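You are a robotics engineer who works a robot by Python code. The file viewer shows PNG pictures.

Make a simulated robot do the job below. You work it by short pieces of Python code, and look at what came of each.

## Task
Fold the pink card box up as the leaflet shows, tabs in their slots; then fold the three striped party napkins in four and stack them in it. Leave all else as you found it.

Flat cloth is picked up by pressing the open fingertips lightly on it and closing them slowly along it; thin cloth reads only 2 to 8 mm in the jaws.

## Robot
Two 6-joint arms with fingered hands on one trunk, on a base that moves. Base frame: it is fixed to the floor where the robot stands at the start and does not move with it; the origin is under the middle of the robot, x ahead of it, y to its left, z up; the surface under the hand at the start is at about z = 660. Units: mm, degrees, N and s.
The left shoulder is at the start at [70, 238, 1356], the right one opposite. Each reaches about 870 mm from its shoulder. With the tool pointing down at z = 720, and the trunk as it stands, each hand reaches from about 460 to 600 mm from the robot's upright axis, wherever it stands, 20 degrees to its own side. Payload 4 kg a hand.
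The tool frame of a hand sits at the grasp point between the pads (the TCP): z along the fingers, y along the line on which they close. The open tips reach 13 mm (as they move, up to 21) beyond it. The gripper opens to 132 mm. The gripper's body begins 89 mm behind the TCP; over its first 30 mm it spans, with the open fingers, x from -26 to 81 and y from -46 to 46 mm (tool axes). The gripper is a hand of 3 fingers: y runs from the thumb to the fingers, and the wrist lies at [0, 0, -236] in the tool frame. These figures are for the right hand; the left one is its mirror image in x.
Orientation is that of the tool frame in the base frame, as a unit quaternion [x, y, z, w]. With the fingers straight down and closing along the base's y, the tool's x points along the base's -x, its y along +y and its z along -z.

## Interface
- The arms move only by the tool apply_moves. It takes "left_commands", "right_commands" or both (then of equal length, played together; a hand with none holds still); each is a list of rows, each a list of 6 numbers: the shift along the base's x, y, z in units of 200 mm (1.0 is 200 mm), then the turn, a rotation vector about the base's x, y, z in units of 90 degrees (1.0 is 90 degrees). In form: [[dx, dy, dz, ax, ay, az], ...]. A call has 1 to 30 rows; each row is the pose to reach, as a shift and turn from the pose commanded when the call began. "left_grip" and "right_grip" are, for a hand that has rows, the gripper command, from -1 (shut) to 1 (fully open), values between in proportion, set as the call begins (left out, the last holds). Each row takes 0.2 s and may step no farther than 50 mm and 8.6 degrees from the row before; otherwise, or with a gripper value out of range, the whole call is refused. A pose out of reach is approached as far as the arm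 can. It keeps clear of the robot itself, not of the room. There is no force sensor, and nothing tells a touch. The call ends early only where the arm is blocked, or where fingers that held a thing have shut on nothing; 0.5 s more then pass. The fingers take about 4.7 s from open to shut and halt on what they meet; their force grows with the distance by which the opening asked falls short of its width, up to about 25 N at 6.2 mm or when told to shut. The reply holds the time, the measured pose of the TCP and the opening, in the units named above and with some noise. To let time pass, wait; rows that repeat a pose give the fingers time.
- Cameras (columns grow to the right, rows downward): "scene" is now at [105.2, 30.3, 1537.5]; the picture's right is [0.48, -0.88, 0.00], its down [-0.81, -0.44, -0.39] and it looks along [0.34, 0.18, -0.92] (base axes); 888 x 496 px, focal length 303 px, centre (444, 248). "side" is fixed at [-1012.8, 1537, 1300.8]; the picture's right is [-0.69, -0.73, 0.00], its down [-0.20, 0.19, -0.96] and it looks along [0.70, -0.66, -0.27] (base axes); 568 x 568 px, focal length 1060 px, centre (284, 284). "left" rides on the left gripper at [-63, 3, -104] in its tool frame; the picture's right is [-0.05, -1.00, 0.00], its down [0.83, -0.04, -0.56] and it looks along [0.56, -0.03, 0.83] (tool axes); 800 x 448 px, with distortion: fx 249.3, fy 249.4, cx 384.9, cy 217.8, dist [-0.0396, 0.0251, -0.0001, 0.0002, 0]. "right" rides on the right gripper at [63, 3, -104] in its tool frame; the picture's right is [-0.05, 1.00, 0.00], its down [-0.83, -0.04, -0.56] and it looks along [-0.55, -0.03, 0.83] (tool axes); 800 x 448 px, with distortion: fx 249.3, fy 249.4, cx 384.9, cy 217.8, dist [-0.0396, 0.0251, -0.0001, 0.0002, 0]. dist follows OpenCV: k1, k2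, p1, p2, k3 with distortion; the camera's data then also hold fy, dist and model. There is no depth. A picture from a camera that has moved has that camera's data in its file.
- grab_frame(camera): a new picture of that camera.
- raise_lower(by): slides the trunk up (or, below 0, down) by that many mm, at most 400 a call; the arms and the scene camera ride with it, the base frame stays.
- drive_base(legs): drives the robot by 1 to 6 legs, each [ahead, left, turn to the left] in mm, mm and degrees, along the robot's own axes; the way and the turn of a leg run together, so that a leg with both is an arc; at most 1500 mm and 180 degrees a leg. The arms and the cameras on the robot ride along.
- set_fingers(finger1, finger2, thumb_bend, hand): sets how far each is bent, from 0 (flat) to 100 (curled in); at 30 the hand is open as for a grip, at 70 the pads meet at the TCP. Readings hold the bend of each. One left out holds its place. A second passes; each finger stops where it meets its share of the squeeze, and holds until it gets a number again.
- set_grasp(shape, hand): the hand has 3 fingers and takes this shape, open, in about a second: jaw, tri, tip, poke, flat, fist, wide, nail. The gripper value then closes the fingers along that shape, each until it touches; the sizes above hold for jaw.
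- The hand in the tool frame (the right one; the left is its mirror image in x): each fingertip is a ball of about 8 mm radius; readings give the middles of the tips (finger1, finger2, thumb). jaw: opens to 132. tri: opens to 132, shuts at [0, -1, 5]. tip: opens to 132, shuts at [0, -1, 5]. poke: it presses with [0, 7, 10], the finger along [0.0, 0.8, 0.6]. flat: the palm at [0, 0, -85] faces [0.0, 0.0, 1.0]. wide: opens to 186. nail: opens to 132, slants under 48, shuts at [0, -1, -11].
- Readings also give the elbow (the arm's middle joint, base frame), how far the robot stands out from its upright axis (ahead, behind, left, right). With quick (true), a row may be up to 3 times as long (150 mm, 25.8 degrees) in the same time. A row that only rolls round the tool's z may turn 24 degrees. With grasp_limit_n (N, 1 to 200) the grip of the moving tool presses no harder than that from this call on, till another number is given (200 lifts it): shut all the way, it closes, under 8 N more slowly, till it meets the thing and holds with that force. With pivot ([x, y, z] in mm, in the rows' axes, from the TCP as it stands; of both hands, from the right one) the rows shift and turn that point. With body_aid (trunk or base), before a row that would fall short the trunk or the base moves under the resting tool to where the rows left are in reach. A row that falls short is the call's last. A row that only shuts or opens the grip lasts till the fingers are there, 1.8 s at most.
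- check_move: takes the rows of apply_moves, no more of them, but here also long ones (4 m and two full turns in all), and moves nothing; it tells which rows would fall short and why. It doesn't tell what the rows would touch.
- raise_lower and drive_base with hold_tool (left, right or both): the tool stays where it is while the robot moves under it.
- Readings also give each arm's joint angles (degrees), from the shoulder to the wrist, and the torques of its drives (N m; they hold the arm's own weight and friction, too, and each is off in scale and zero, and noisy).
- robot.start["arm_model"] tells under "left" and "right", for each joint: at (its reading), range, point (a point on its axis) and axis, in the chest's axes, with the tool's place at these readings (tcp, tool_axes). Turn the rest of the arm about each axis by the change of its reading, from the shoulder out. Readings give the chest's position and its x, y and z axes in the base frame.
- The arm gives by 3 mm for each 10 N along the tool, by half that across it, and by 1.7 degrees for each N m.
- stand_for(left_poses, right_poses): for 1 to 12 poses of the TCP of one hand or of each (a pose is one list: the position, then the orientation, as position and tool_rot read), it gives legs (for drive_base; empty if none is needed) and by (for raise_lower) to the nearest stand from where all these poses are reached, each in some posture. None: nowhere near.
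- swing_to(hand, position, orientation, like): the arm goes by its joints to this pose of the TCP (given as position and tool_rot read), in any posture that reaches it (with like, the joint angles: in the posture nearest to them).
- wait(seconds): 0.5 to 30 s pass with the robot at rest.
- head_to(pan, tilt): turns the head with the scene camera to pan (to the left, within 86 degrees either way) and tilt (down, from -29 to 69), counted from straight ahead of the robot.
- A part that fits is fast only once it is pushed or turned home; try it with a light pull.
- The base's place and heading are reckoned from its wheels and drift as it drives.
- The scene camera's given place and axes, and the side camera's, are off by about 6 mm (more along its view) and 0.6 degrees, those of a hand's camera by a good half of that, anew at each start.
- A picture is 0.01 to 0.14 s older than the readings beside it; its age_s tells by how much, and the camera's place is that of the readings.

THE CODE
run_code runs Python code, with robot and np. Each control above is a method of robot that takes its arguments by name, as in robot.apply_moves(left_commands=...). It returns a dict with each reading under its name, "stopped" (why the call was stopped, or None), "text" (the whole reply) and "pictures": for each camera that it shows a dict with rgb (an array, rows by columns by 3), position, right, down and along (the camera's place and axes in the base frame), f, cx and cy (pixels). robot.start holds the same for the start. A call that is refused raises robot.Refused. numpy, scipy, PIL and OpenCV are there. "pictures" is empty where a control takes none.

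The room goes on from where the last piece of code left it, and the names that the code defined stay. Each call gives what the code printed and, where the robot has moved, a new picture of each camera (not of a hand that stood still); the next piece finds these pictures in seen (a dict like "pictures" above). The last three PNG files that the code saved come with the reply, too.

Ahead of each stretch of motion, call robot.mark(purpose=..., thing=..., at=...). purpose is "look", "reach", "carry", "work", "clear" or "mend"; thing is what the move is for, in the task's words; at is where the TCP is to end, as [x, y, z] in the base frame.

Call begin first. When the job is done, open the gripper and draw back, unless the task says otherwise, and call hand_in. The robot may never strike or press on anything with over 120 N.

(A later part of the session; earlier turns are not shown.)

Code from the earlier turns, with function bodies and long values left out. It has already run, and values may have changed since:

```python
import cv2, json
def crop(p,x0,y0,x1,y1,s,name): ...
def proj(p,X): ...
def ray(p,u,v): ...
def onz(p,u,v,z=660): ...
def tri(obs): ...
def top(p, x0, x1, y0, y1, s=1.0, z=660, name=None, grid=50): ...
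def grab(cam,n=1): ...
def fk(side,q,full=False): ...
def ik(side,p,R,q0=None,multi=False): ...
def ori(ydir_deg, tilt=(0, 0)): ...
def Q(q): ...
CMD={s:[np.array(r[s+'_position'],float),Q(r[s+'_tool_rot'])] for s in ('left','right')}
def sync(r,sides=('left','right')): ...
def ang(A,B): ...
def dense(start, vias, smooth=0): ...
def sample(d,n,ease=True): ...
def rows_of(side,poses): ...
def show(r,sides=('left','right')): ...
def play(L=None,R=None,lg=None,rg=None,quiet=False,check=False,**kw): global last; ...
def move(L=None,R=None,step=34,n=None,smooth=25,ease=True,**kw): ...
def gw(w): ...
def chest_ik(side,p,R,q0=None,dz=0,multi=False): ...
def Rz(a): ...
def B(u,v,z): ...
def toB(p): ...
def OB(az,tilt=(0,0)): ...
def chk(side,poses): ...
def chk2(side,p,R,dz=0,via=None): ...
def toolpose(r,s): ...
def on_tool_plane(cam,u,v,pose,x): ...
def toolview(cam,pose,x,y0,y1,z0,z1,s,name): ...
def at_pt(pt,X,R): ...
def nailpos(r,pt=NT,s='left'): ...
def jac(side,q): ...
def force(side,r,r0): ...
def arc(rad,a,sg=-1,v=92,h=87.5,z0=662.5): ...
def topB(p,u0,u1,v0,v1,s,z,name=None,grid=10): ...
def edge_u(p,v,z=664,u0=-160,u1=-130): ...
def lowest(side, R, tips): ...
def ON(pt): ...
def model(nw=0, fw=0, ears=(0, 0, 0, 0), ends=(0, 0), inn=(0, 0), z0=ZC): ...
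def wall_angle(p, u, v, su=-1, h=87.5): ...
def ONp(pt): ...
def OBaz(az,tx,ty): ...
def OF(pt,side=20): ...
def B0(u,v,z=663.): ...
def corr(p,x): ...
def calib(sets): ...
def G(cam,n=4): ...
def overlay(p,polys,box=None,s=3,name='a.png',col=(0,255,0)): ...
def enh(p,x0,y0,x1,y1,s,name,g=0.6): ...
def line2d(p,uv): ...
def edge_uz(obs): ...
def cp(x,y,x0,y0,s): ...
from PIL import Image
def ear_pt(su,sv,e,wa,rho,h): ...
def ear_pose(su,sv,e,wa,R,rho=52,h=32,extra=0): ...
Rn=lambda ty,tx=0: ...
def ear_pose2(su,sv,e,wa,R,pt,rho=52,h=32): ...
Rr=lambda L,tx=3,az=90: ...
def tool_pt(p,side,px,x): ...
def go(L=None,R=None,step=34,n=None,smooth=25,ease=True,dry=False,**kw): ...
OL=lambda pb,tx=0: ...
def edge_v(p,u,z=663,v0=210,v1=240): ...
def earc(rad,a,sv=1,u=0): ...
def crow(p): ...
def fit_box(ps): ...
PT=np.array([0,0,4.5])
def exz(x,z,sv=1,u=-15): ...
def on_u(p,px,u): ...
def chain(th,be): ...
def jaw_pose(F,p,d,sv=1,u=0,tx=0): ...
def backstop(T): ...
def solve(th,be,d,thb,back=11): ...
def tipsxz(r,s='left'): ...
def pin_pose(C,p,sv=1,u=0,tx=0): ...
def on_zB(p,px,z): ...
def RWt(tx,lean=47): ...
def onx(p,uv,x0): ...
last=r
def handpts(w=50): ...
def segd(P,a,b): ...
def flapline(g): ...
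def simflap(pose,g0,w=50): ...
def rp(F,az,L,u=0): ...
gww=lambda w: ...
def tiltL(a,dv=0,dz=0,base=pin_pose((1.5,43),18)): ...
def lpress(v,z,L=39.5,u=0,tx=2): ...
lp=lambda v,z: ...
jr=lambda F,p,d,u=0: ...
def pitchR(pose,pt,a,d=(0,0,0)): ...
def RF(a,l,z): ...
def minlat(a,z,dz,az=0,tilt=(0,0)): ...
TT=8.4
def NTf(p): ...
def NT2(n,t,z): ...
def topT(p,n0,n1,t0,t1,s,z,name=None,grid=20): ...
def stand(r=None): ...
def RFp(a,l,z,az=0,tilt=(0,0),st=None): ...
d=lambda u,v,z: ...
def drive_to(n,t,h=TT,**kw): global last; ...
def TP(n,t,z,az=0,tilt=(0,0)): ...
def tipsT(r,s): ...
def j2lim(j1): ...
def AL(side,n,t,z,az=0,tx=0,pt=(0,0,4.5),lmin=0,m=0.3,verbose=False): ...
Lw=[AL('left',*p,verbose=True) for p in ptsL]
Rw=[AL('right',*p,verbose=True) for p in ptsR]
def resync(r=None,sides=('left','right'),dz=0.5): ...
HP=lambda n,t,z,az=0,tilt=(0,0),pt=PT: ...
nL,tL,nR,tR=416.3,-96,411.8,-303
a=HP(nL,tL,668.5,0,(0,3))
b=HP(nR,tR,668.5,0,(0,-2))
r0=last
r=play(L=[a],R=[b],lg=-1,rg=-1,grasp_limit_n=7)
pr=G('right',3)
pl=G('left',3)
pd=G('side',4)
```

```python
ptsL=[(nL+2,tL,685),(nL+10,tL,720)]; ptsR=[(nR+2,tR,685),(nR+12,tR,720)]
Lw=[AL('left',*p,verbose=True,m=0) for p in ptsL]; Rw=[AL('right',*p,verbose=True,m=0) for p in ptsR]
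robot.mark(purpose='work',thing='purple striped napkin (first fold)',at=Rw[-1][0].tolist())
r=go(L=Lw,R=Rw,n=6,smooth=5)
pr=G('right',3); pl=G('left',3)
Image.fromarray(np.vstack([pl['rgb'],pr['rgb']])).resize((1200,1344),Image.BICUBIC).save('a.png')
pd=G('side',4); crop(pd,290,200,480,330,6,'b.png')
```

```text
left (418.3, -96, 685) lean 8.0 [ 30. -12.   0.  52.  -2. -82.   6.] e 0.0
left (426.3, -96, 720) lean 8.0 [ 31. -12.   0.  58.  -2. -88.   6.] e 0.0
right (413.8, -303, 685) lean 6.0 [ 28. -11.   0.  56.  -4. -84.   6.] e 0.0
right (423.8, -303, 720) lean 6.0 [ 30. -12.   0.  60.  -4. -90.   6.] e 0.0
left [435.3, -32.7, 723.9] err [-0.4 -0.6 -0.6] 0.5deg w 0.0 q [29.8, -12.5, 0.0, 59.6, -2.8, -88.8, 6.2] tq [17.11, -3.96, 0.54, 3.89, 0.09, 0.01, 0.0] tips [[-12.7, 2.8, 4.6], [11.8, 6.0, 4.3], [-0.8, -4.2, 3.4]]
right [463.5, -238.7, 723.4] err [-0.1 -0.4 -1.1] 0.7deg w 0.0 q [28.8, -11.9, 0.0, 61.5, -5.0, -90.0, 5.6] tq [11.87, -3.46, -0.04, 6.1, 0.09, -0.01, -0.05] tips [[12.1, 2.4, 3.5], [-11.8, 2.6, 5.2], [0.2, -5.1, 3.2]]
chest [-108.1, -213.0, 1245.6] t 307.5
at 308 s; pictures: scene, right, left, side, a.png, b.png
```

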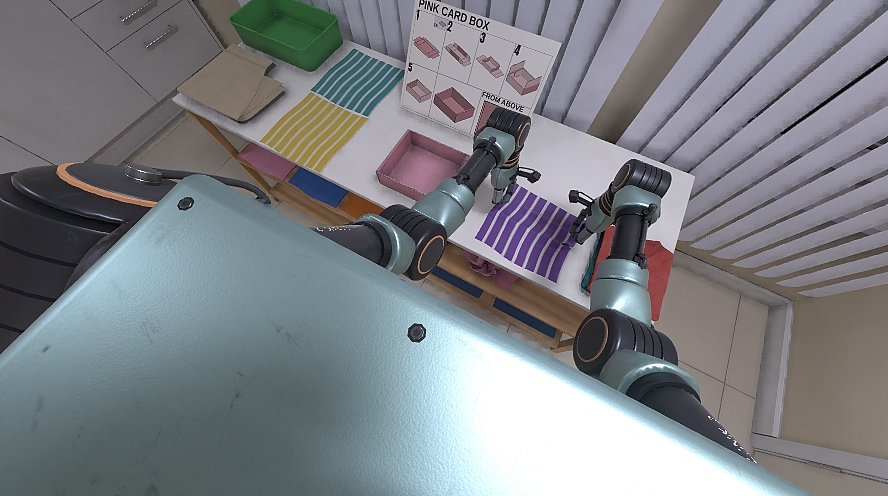

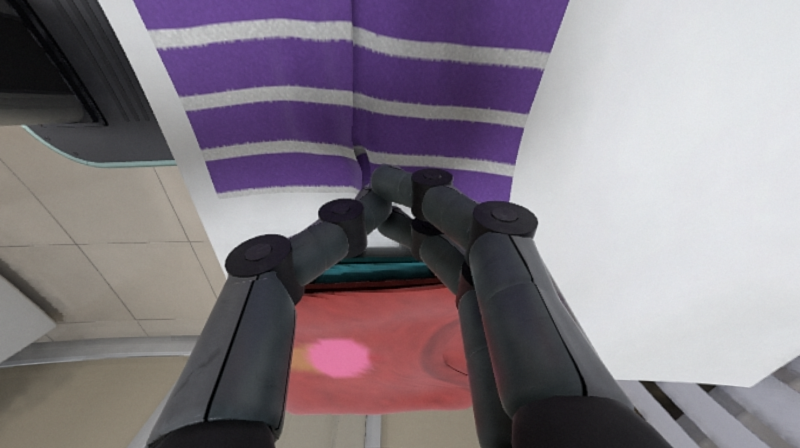

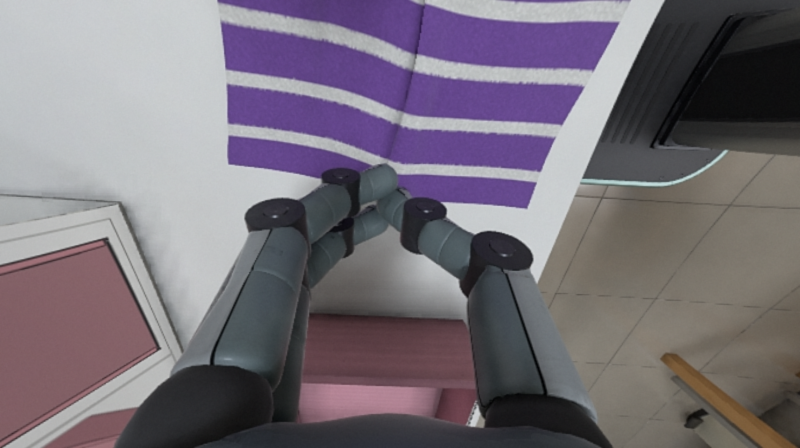

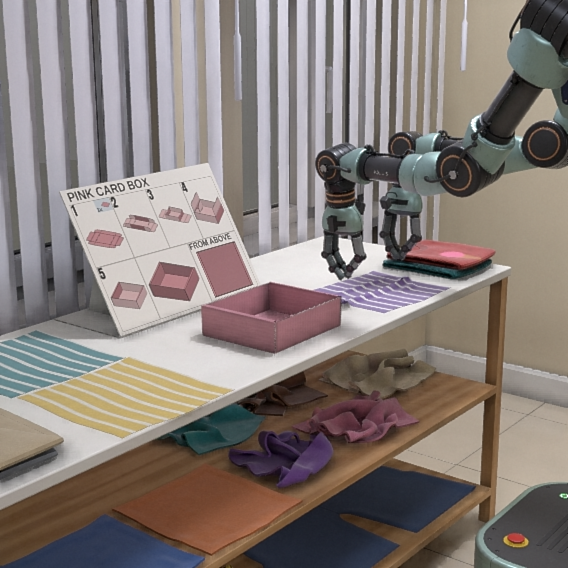

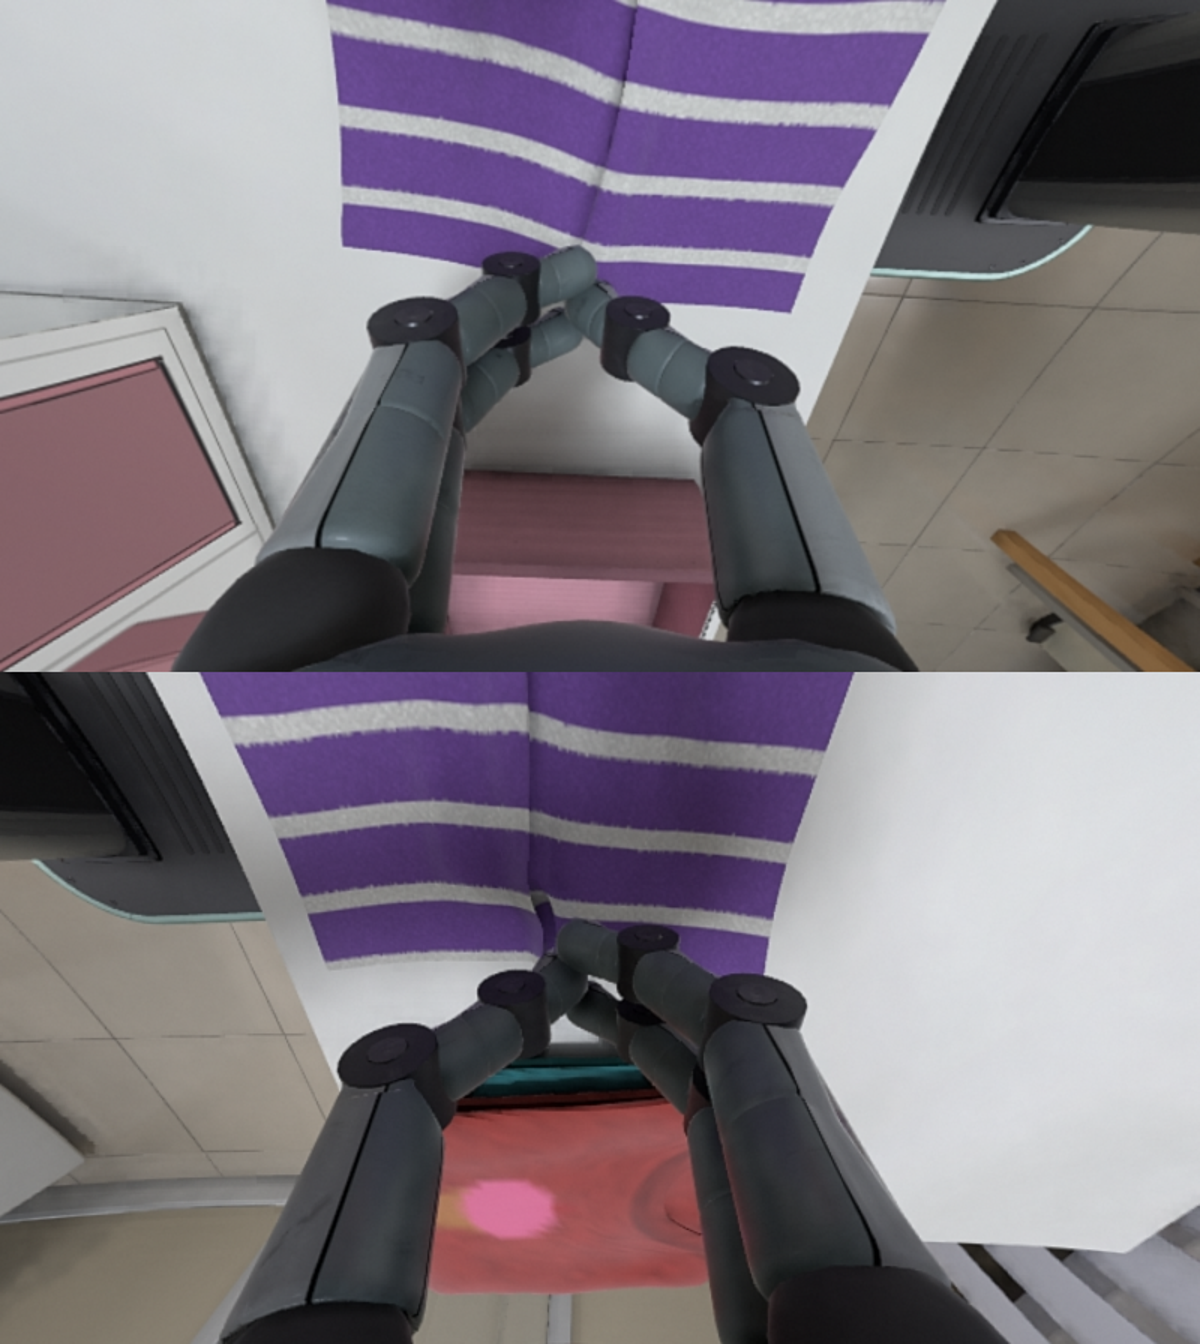

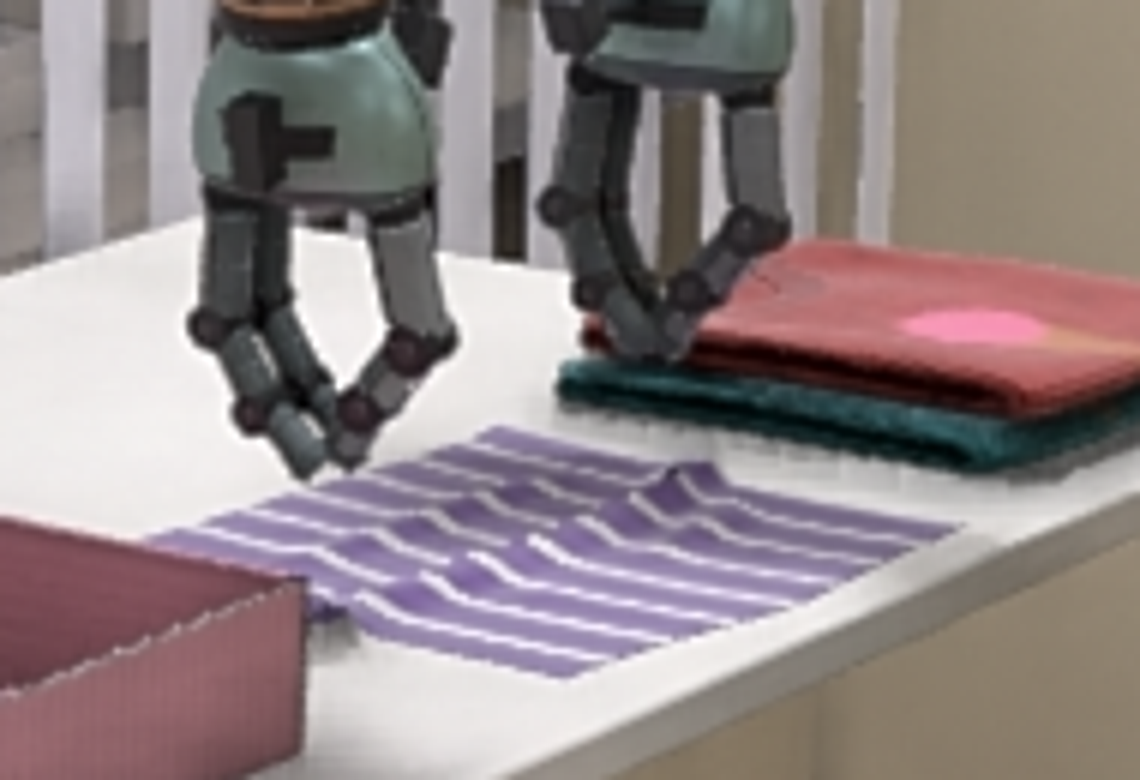

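```python
ps=G('scene',8); topT(ps,250,620,-400,20,3,662.5,'a.png',20)
pr=G('right',6); pl=G('left',6)
def enh(im): 
    f=im.astype(float)[...,2]; f=cv2.GaussianBlur(f,(0,0),1.0); return np.clip((f-60)/(150-60)*255,0,255).astype(np.uint8)
Image.fromarray(np.vstack([enh(pl['rgb'][0:230,180:660]),enh(pr['rgb'][0:230,110:590])])).resize((1296,1242),Image.BICUBIC).save('b.png')
pd=G('side',10); crop(pd,305,260,455,325,9,'c.png')
```

```text
at 308 s; pictures: a.png, b.png, c.png
```

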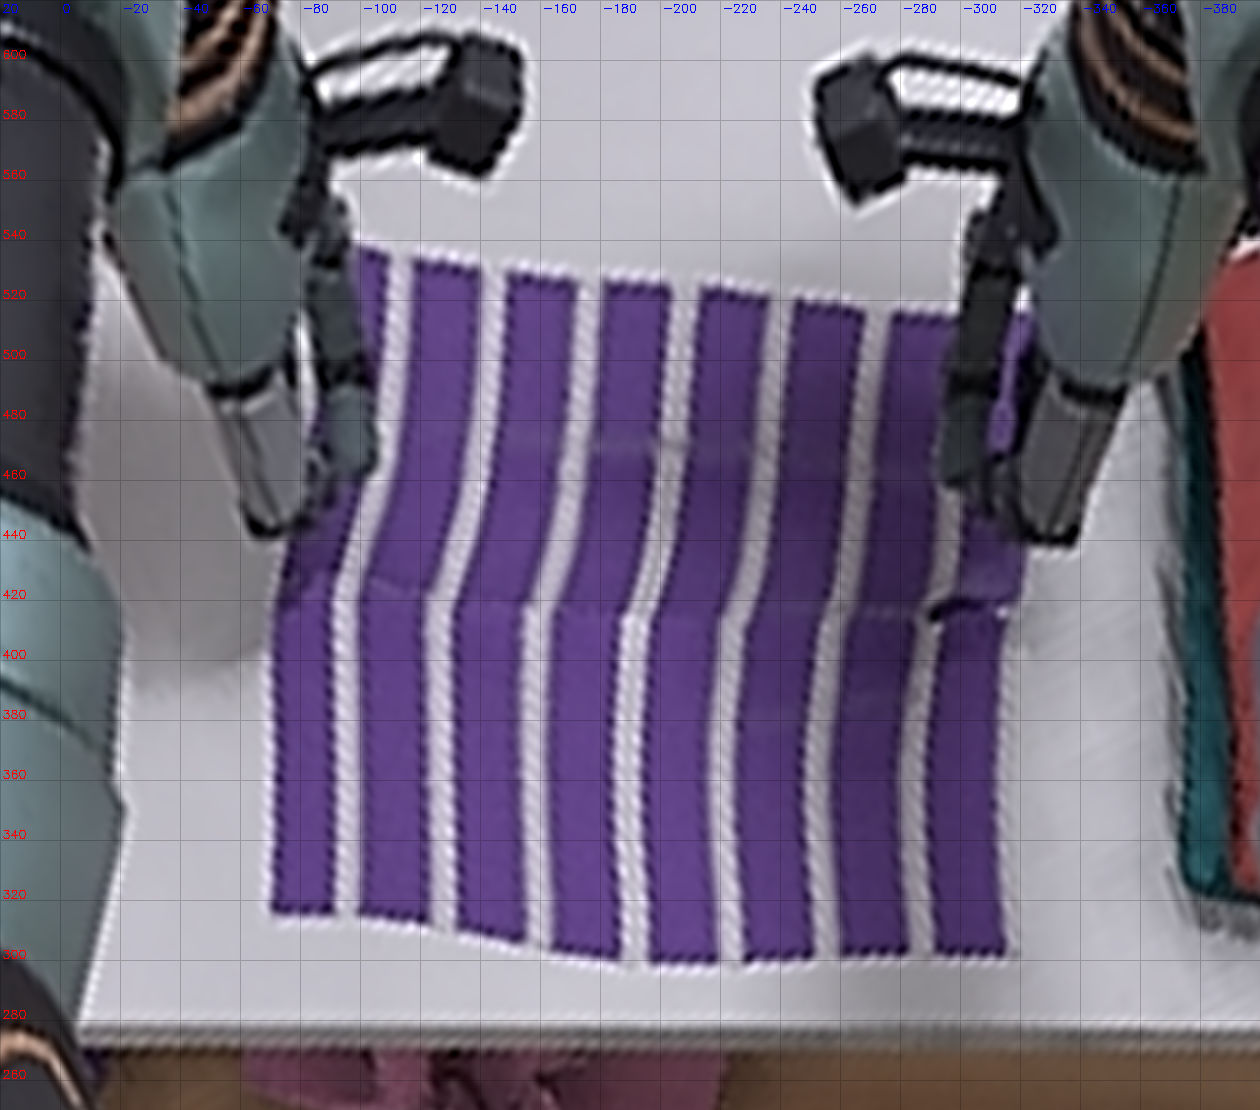

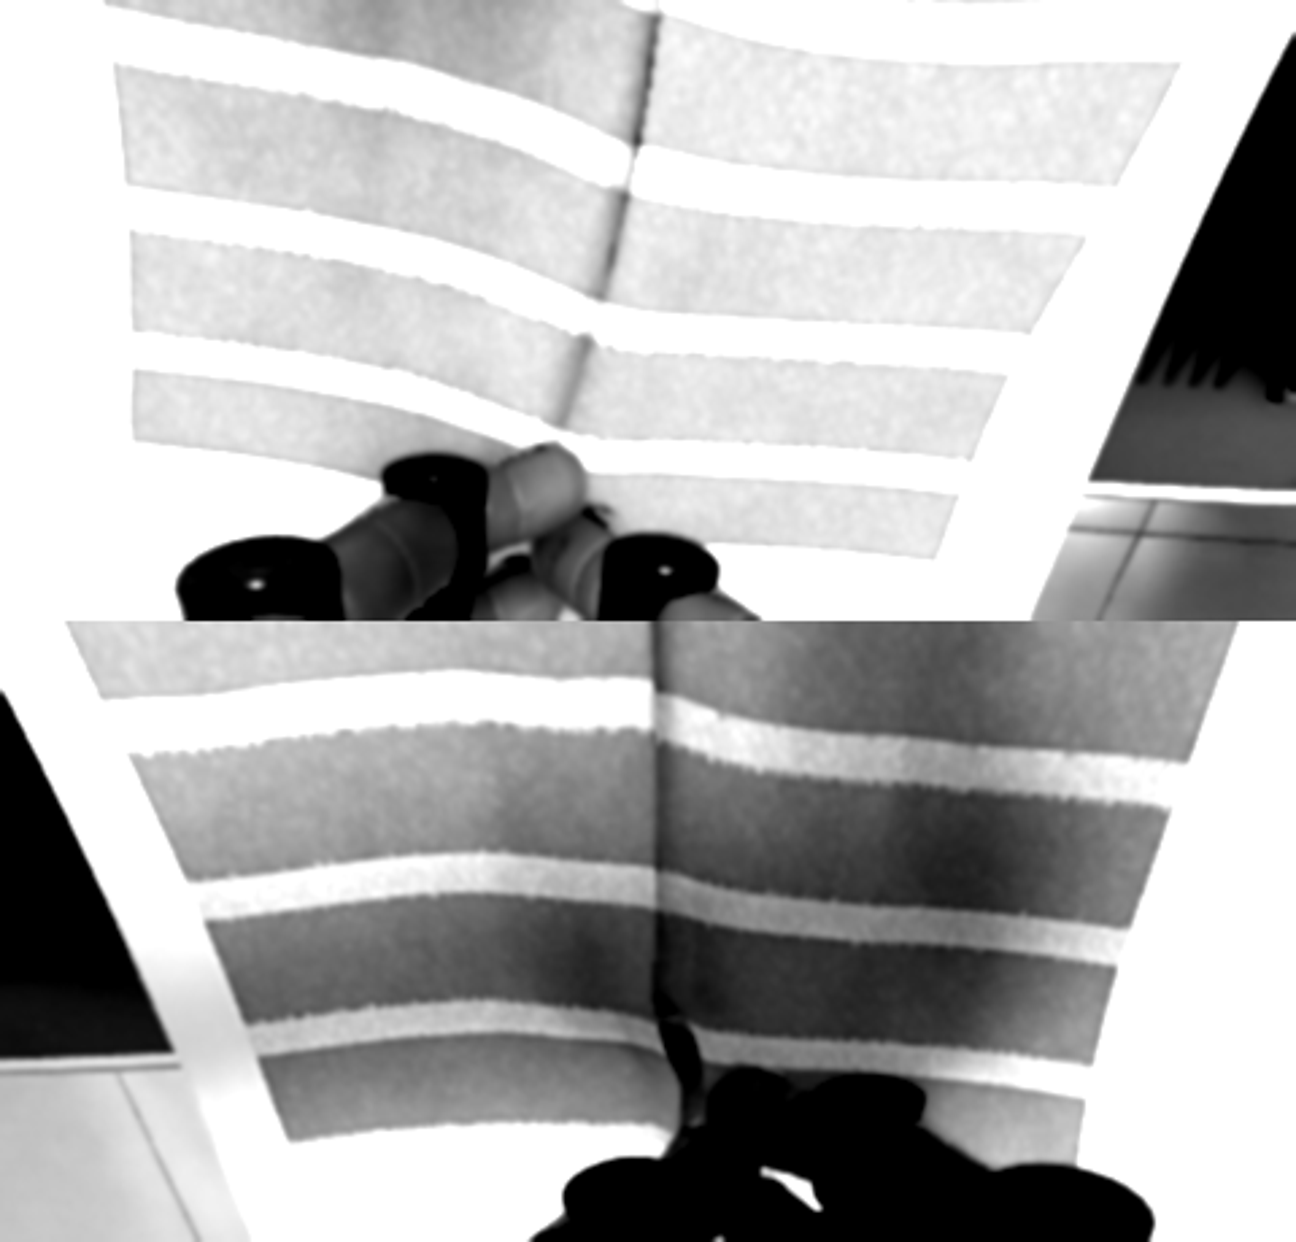

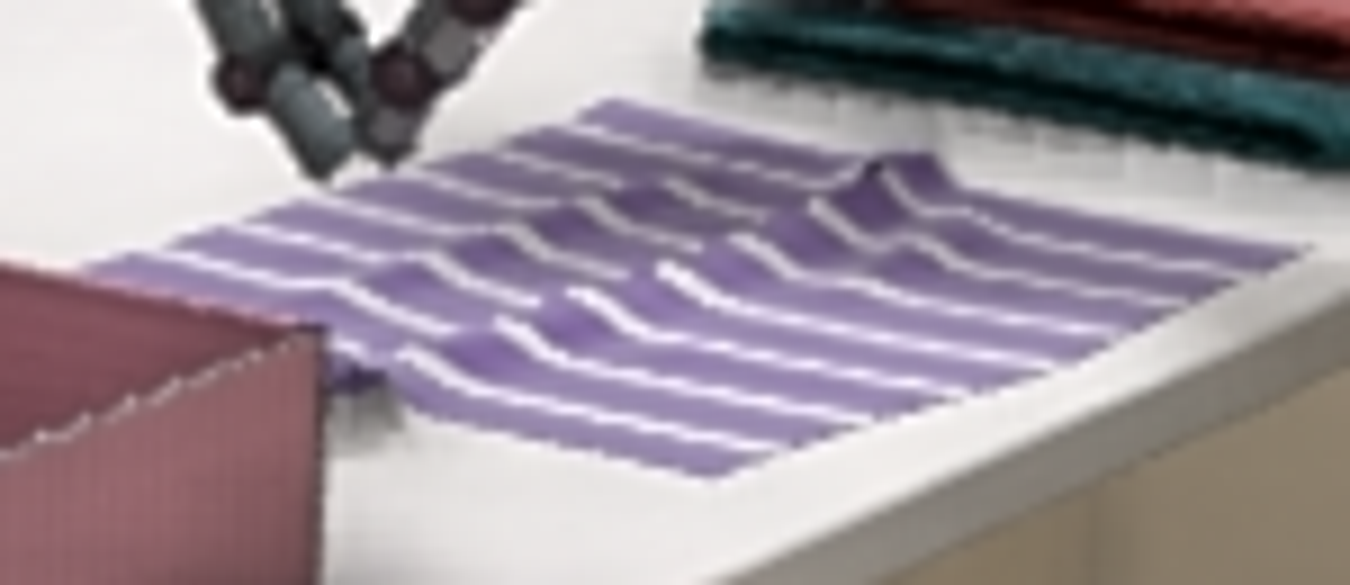

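```python
nL,tL,nR,tR=427.5,-100,409,-298
a=HP(nL,tL,669.6,-4.5,(0,3)); b=HP(nR,tR,669.8,-4.5,(0,-3))
Lw=[AL('left',nL,tL,700,-4,m=0),AL('left',nL,tL,680,-4.5,m=-0.5),a]; Rw=[AL('right',nR+3,tR,700,-4,m=0),AL('right',nR,tR,680,-4.5,m=-0.5),b]
go(L=Lw,R=Rw,n=6,smooth=4,dry=True)
robot.mark(purpose='mend',thing='purple striped napkin (pinch again, wider)',at=b[0].tolist())
r=go(L=Lw[:1],R=Rw[:1],n=9,lg=gw(62),rg=gww(62),grasp_limit_n=200)
r0=r
r=go(L=Lw[1:],R=Rw[1:],n=5,smooth=3)
print(tipsT(r,'left'),tipsT(r,'right'),force('left',r,r0),force('right',r,r0))
def hc(name='a.png'):
    global pl,pr
    pr=G('right',3); pl=G('left',3)
    Image.fromarray(np.vstack([pl['rgb'][0:330,100:700],pr['rgb'][0:330,100:700]])).resize((1200,1320),Image.BICUBIC).save(name)
hc('a.png')
r=play(L=[a],R=[b],lg=gw(32),rg=gww(32),grasp_limit_n=7)
hc('b.png')
pd=G('side',6); crop(pd,305,240,455,325,8,'c.png')
```

```text
in reach, 6 rows
left [437.1, -36.5, 704.2] err [-0.3 -0.6 -0.3] 0.6deg w 62.1 q [30.9, -12.4, 0.0, 54.2, -2.7, -84.5, 2.7] tq [16.72, -3.95, 0.56, 4.23, 0.07, 0.04, -0.05] tips [[-12.1, 39.0, 5.6], [12.0, 38.2, 4.9], [-0.2, -40.3, 3.5]]
right [451.2, -235.6, 704.2] err [-0.  -0.3 -0.2] 0.3deg w 61.6 q [26.3, -10.9, 0.0, 61.9, -0.9, -87.4, 9.0] tq [12.26, -3.14, 0.0, 6.02, 0.16, 0.06, -0.05] tips [[12.1, 38.7, 4.8], [-12.4, 39.1, 5.4], [0.1, -40.7, 4.3]]
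chest [-108.1, -213.2, 1245.6] t 309.6
left [437.6, -37.2, 674.9] err [ 0.1 -1.   0.8] 0.6deg w 62.1 q [34.2, -13.6, 0.0, 43.2, -8.5, -77.6, 5.2] tq [15.69, -2.9, 0.51, 3.17, 0.04, -0.04, -0.04] tips [[-12.1, 39.0, 5.6], [12.0, 38.2, 4.9], [-0.2, -40.3, 3.5]]
right [448.5, -235.4, 676.4] err [ 0.3 -0.1  2.1] 0.7deg w 61.8 q [27.5, -12.7, 0.0, 54.6, -7.7, -82.0, 11.5] tq [10.48, -3.59, -0.06, 5.44, 0.12, 0.03, -0.06] tips [[12.1, 38.7, 4.8], [-12.4, 39.1, 5.4], [0.1, -40.7, 4.3]]
chest [-108.7, -213.1, 1245.7] t 311.1
[[465.6, -115.8, 670.1], [466.4, -91.7, 669.6], [387.3, -98.3, 671.2]] [[448.8, -288.9, 672.3], [447.4, -313.3, 670.2], [368.7, -295.0, 672.1]] [ 0.  -0.9  2.5] [ 0.7 -0.8  2.4]
left [437.7, -36.9, 674.3] err [ 0.2 -0.7  0.2] 0.6deg w 26.2 q [34.3, -13.6, 0.0, 43.0, -8.4, -77.5, 5.2] tq [15.95, -3.52, 0.48, 3.42, 0.04, -0.22, -0.03] tips [[-11.6, 19.1, 4.0], [12.5, 19.7, 3.8], [0.0, -18.4, 3.3]]
right [448.3, -235.5, 675.7] err [ 0.1 -0.2  1.4] 0.7deg w 27.3 q [27.5, -12.7, 0.0, 54.6, -7.7, -82.0, 11.5] tq [11.67, -3.24, 0.04, 5.25, 0.09, -0.1, -0.04] tips [[11.8, 20.7, 4.3], [-12.1, 20.2, 4.0], [-0.5, -18.8, 3.0]]
chest [-108.3, -213.1, 1245.6] t 312.6
at 313 s; pictures: scene, right, left, side, a.png, b.png, c.png
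```

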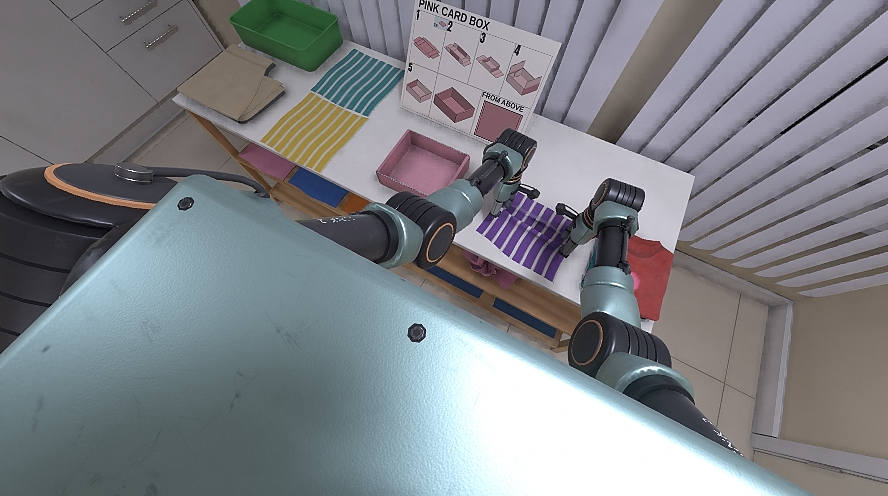

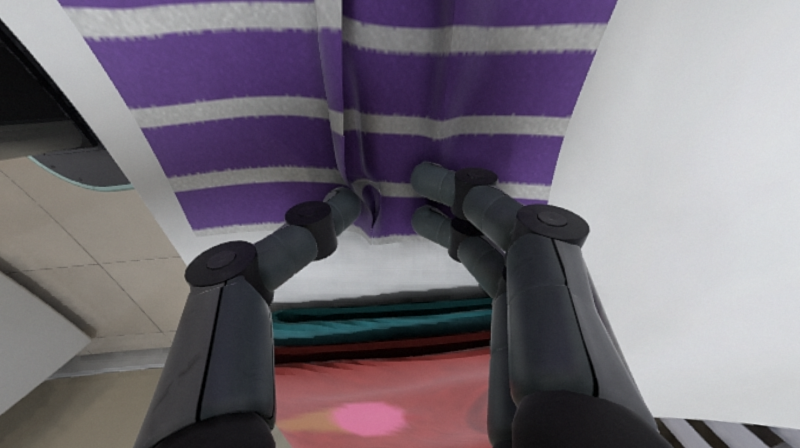

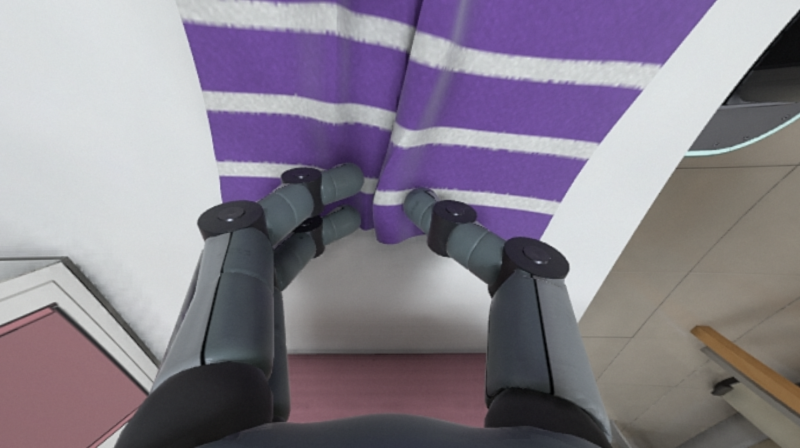

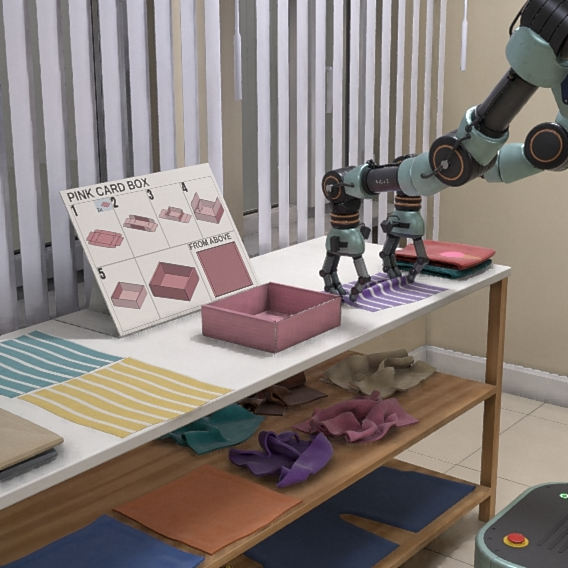

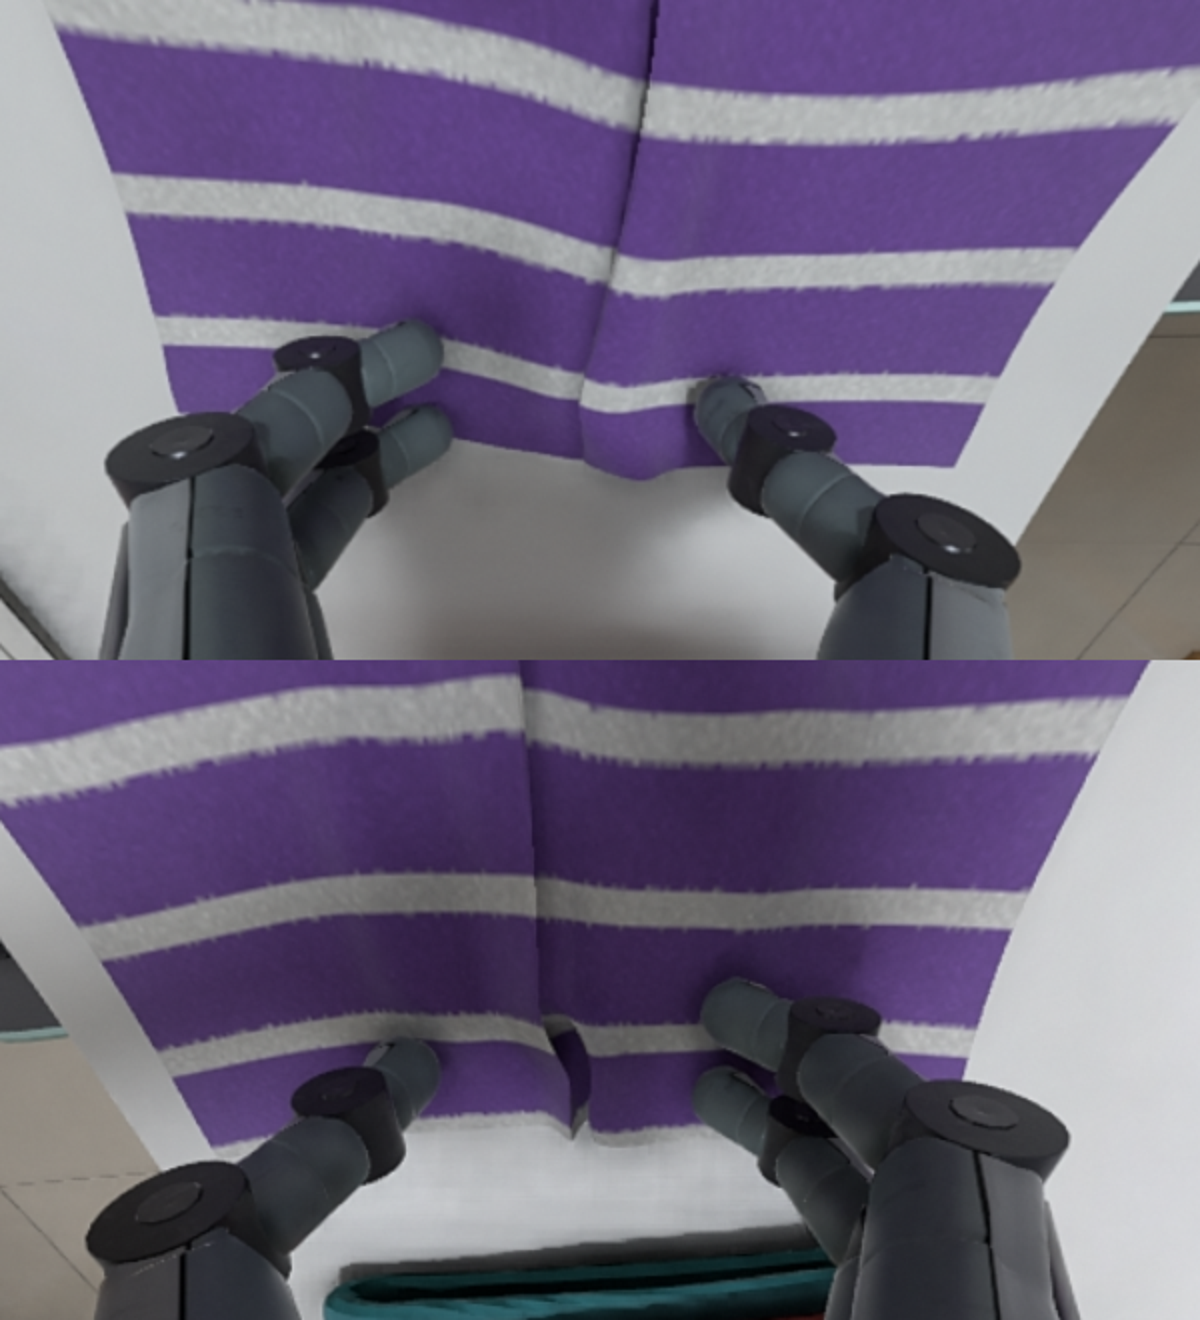

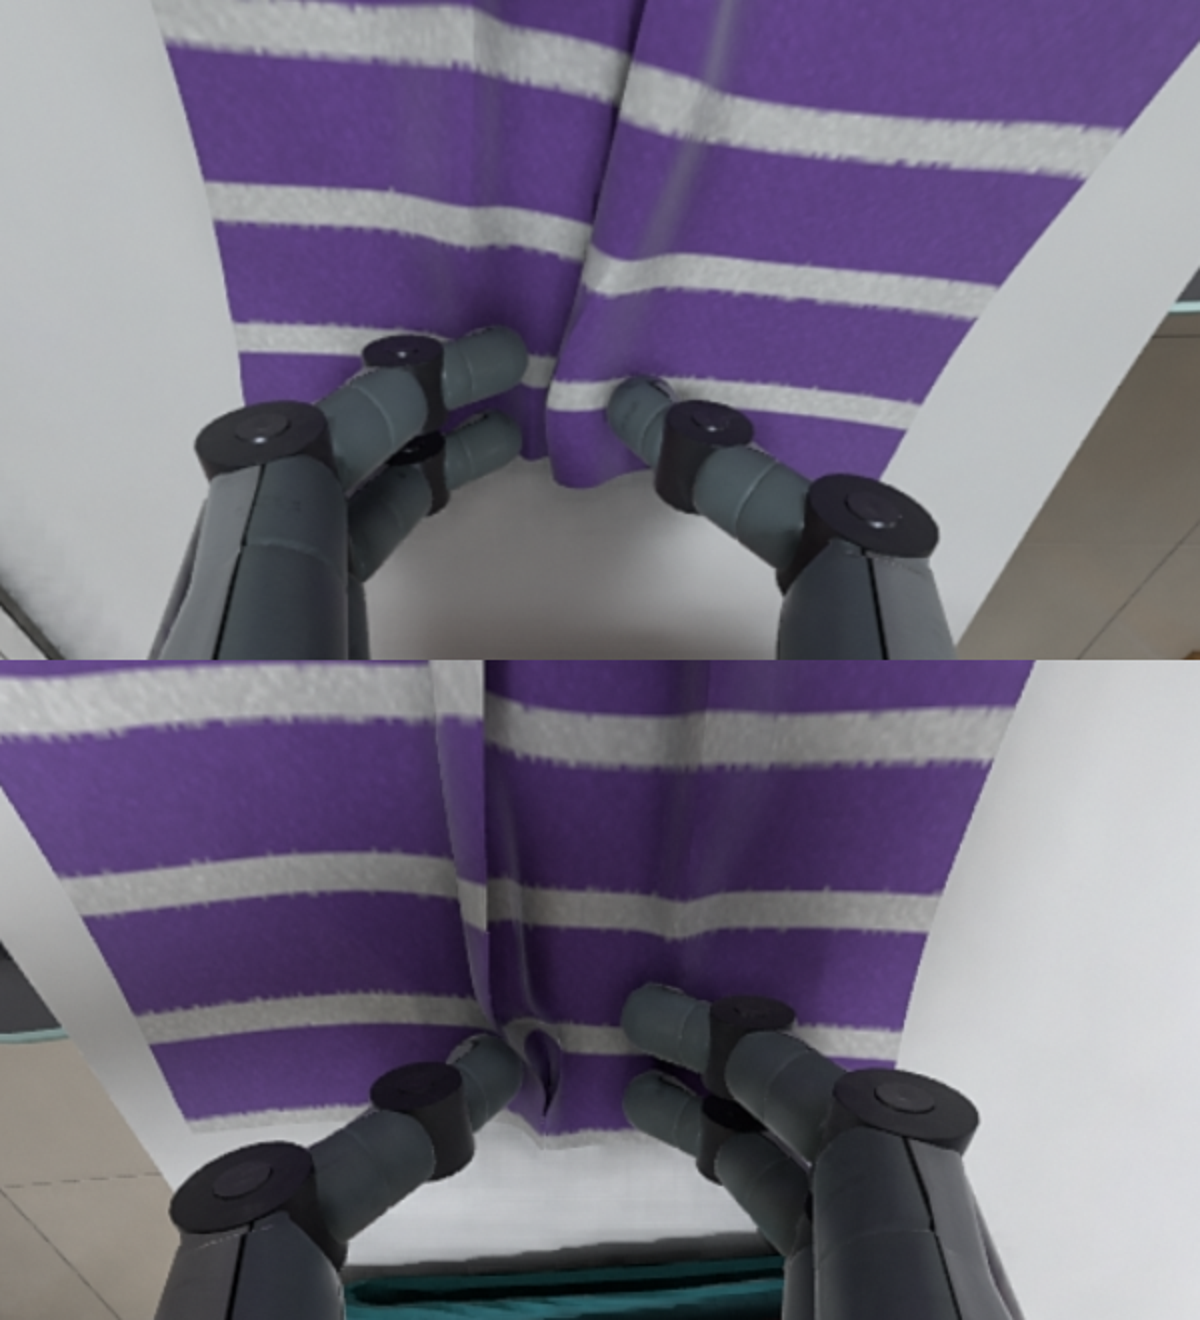

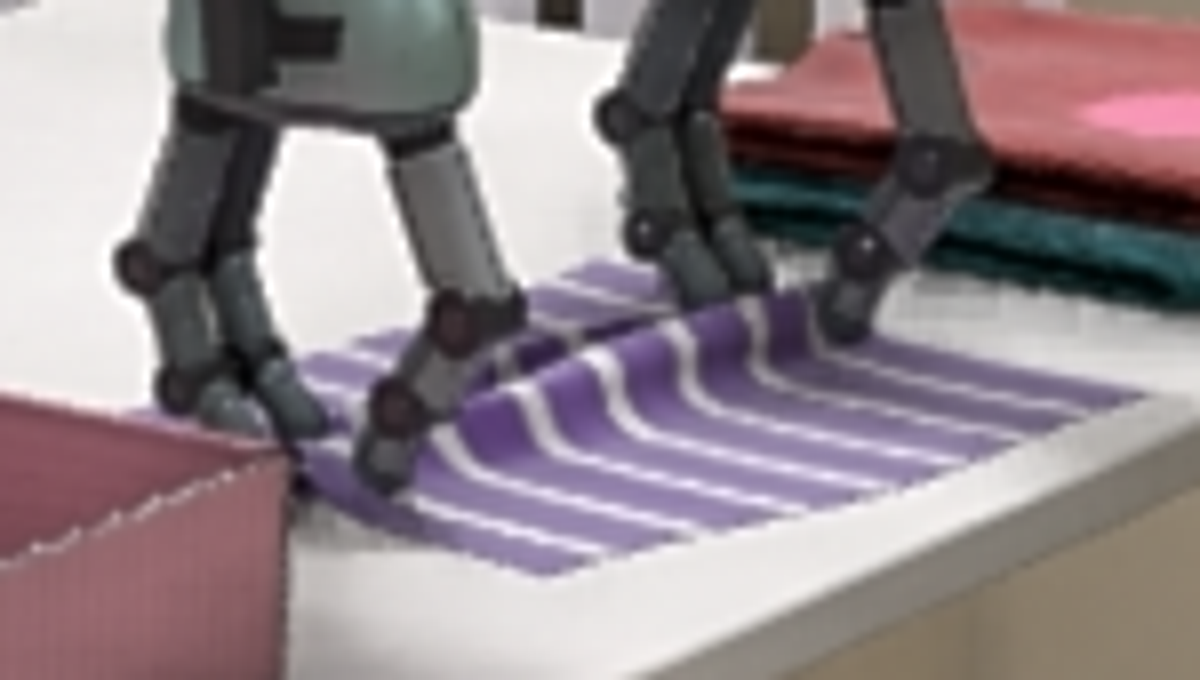

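```python
r=play(L=[a],R=[b],lg=-1,rg=-1,grasp_limit_n=7)
print(r['left_bend'],r['right_bend'])
hc('a.png')
pd=G('side',6); crop(pd,305,240,455,325,8,'c.png')
```

```text
left [437.4, -37.0, 673.7] err [-0.1 -0.8 -0.4] 0.6deg w 19.7 q [34.3, -13.6, 0.0, 42.9, -8.4, -77.5, 5.2] tq [17.15, -3.5, 0.46, 3.53, 0.1, -0.07, -0.02] tips [[-12.0, 14.9, 4.0], [12.9, 16.3, 2.4], [-0.2, -12.0, 0.6]]
right [448.2, -235.5, 675.3] err [ 0.  -0.2  1. ] 0.8deg w 21.3 q [27.5, -12.6, 0.0, 54.5, -7.6, -82.0, 11.5] tq [11.79, -3.28, -0.29, 6.09, 0.08, -0.01, -0.05] tips [[11.5, 15.9, 4.9], [-12.1, 16.5, 4.2], [-1.1, -12.3, 1.9]]
chest [-108.1, -213.1, 1245.6] t 313.3
[67.0, 66.0, 66.0] [66.0, 65.0, 65.0]
at 315 s; pictures: scene, right, left, side, a.png, c.png
```

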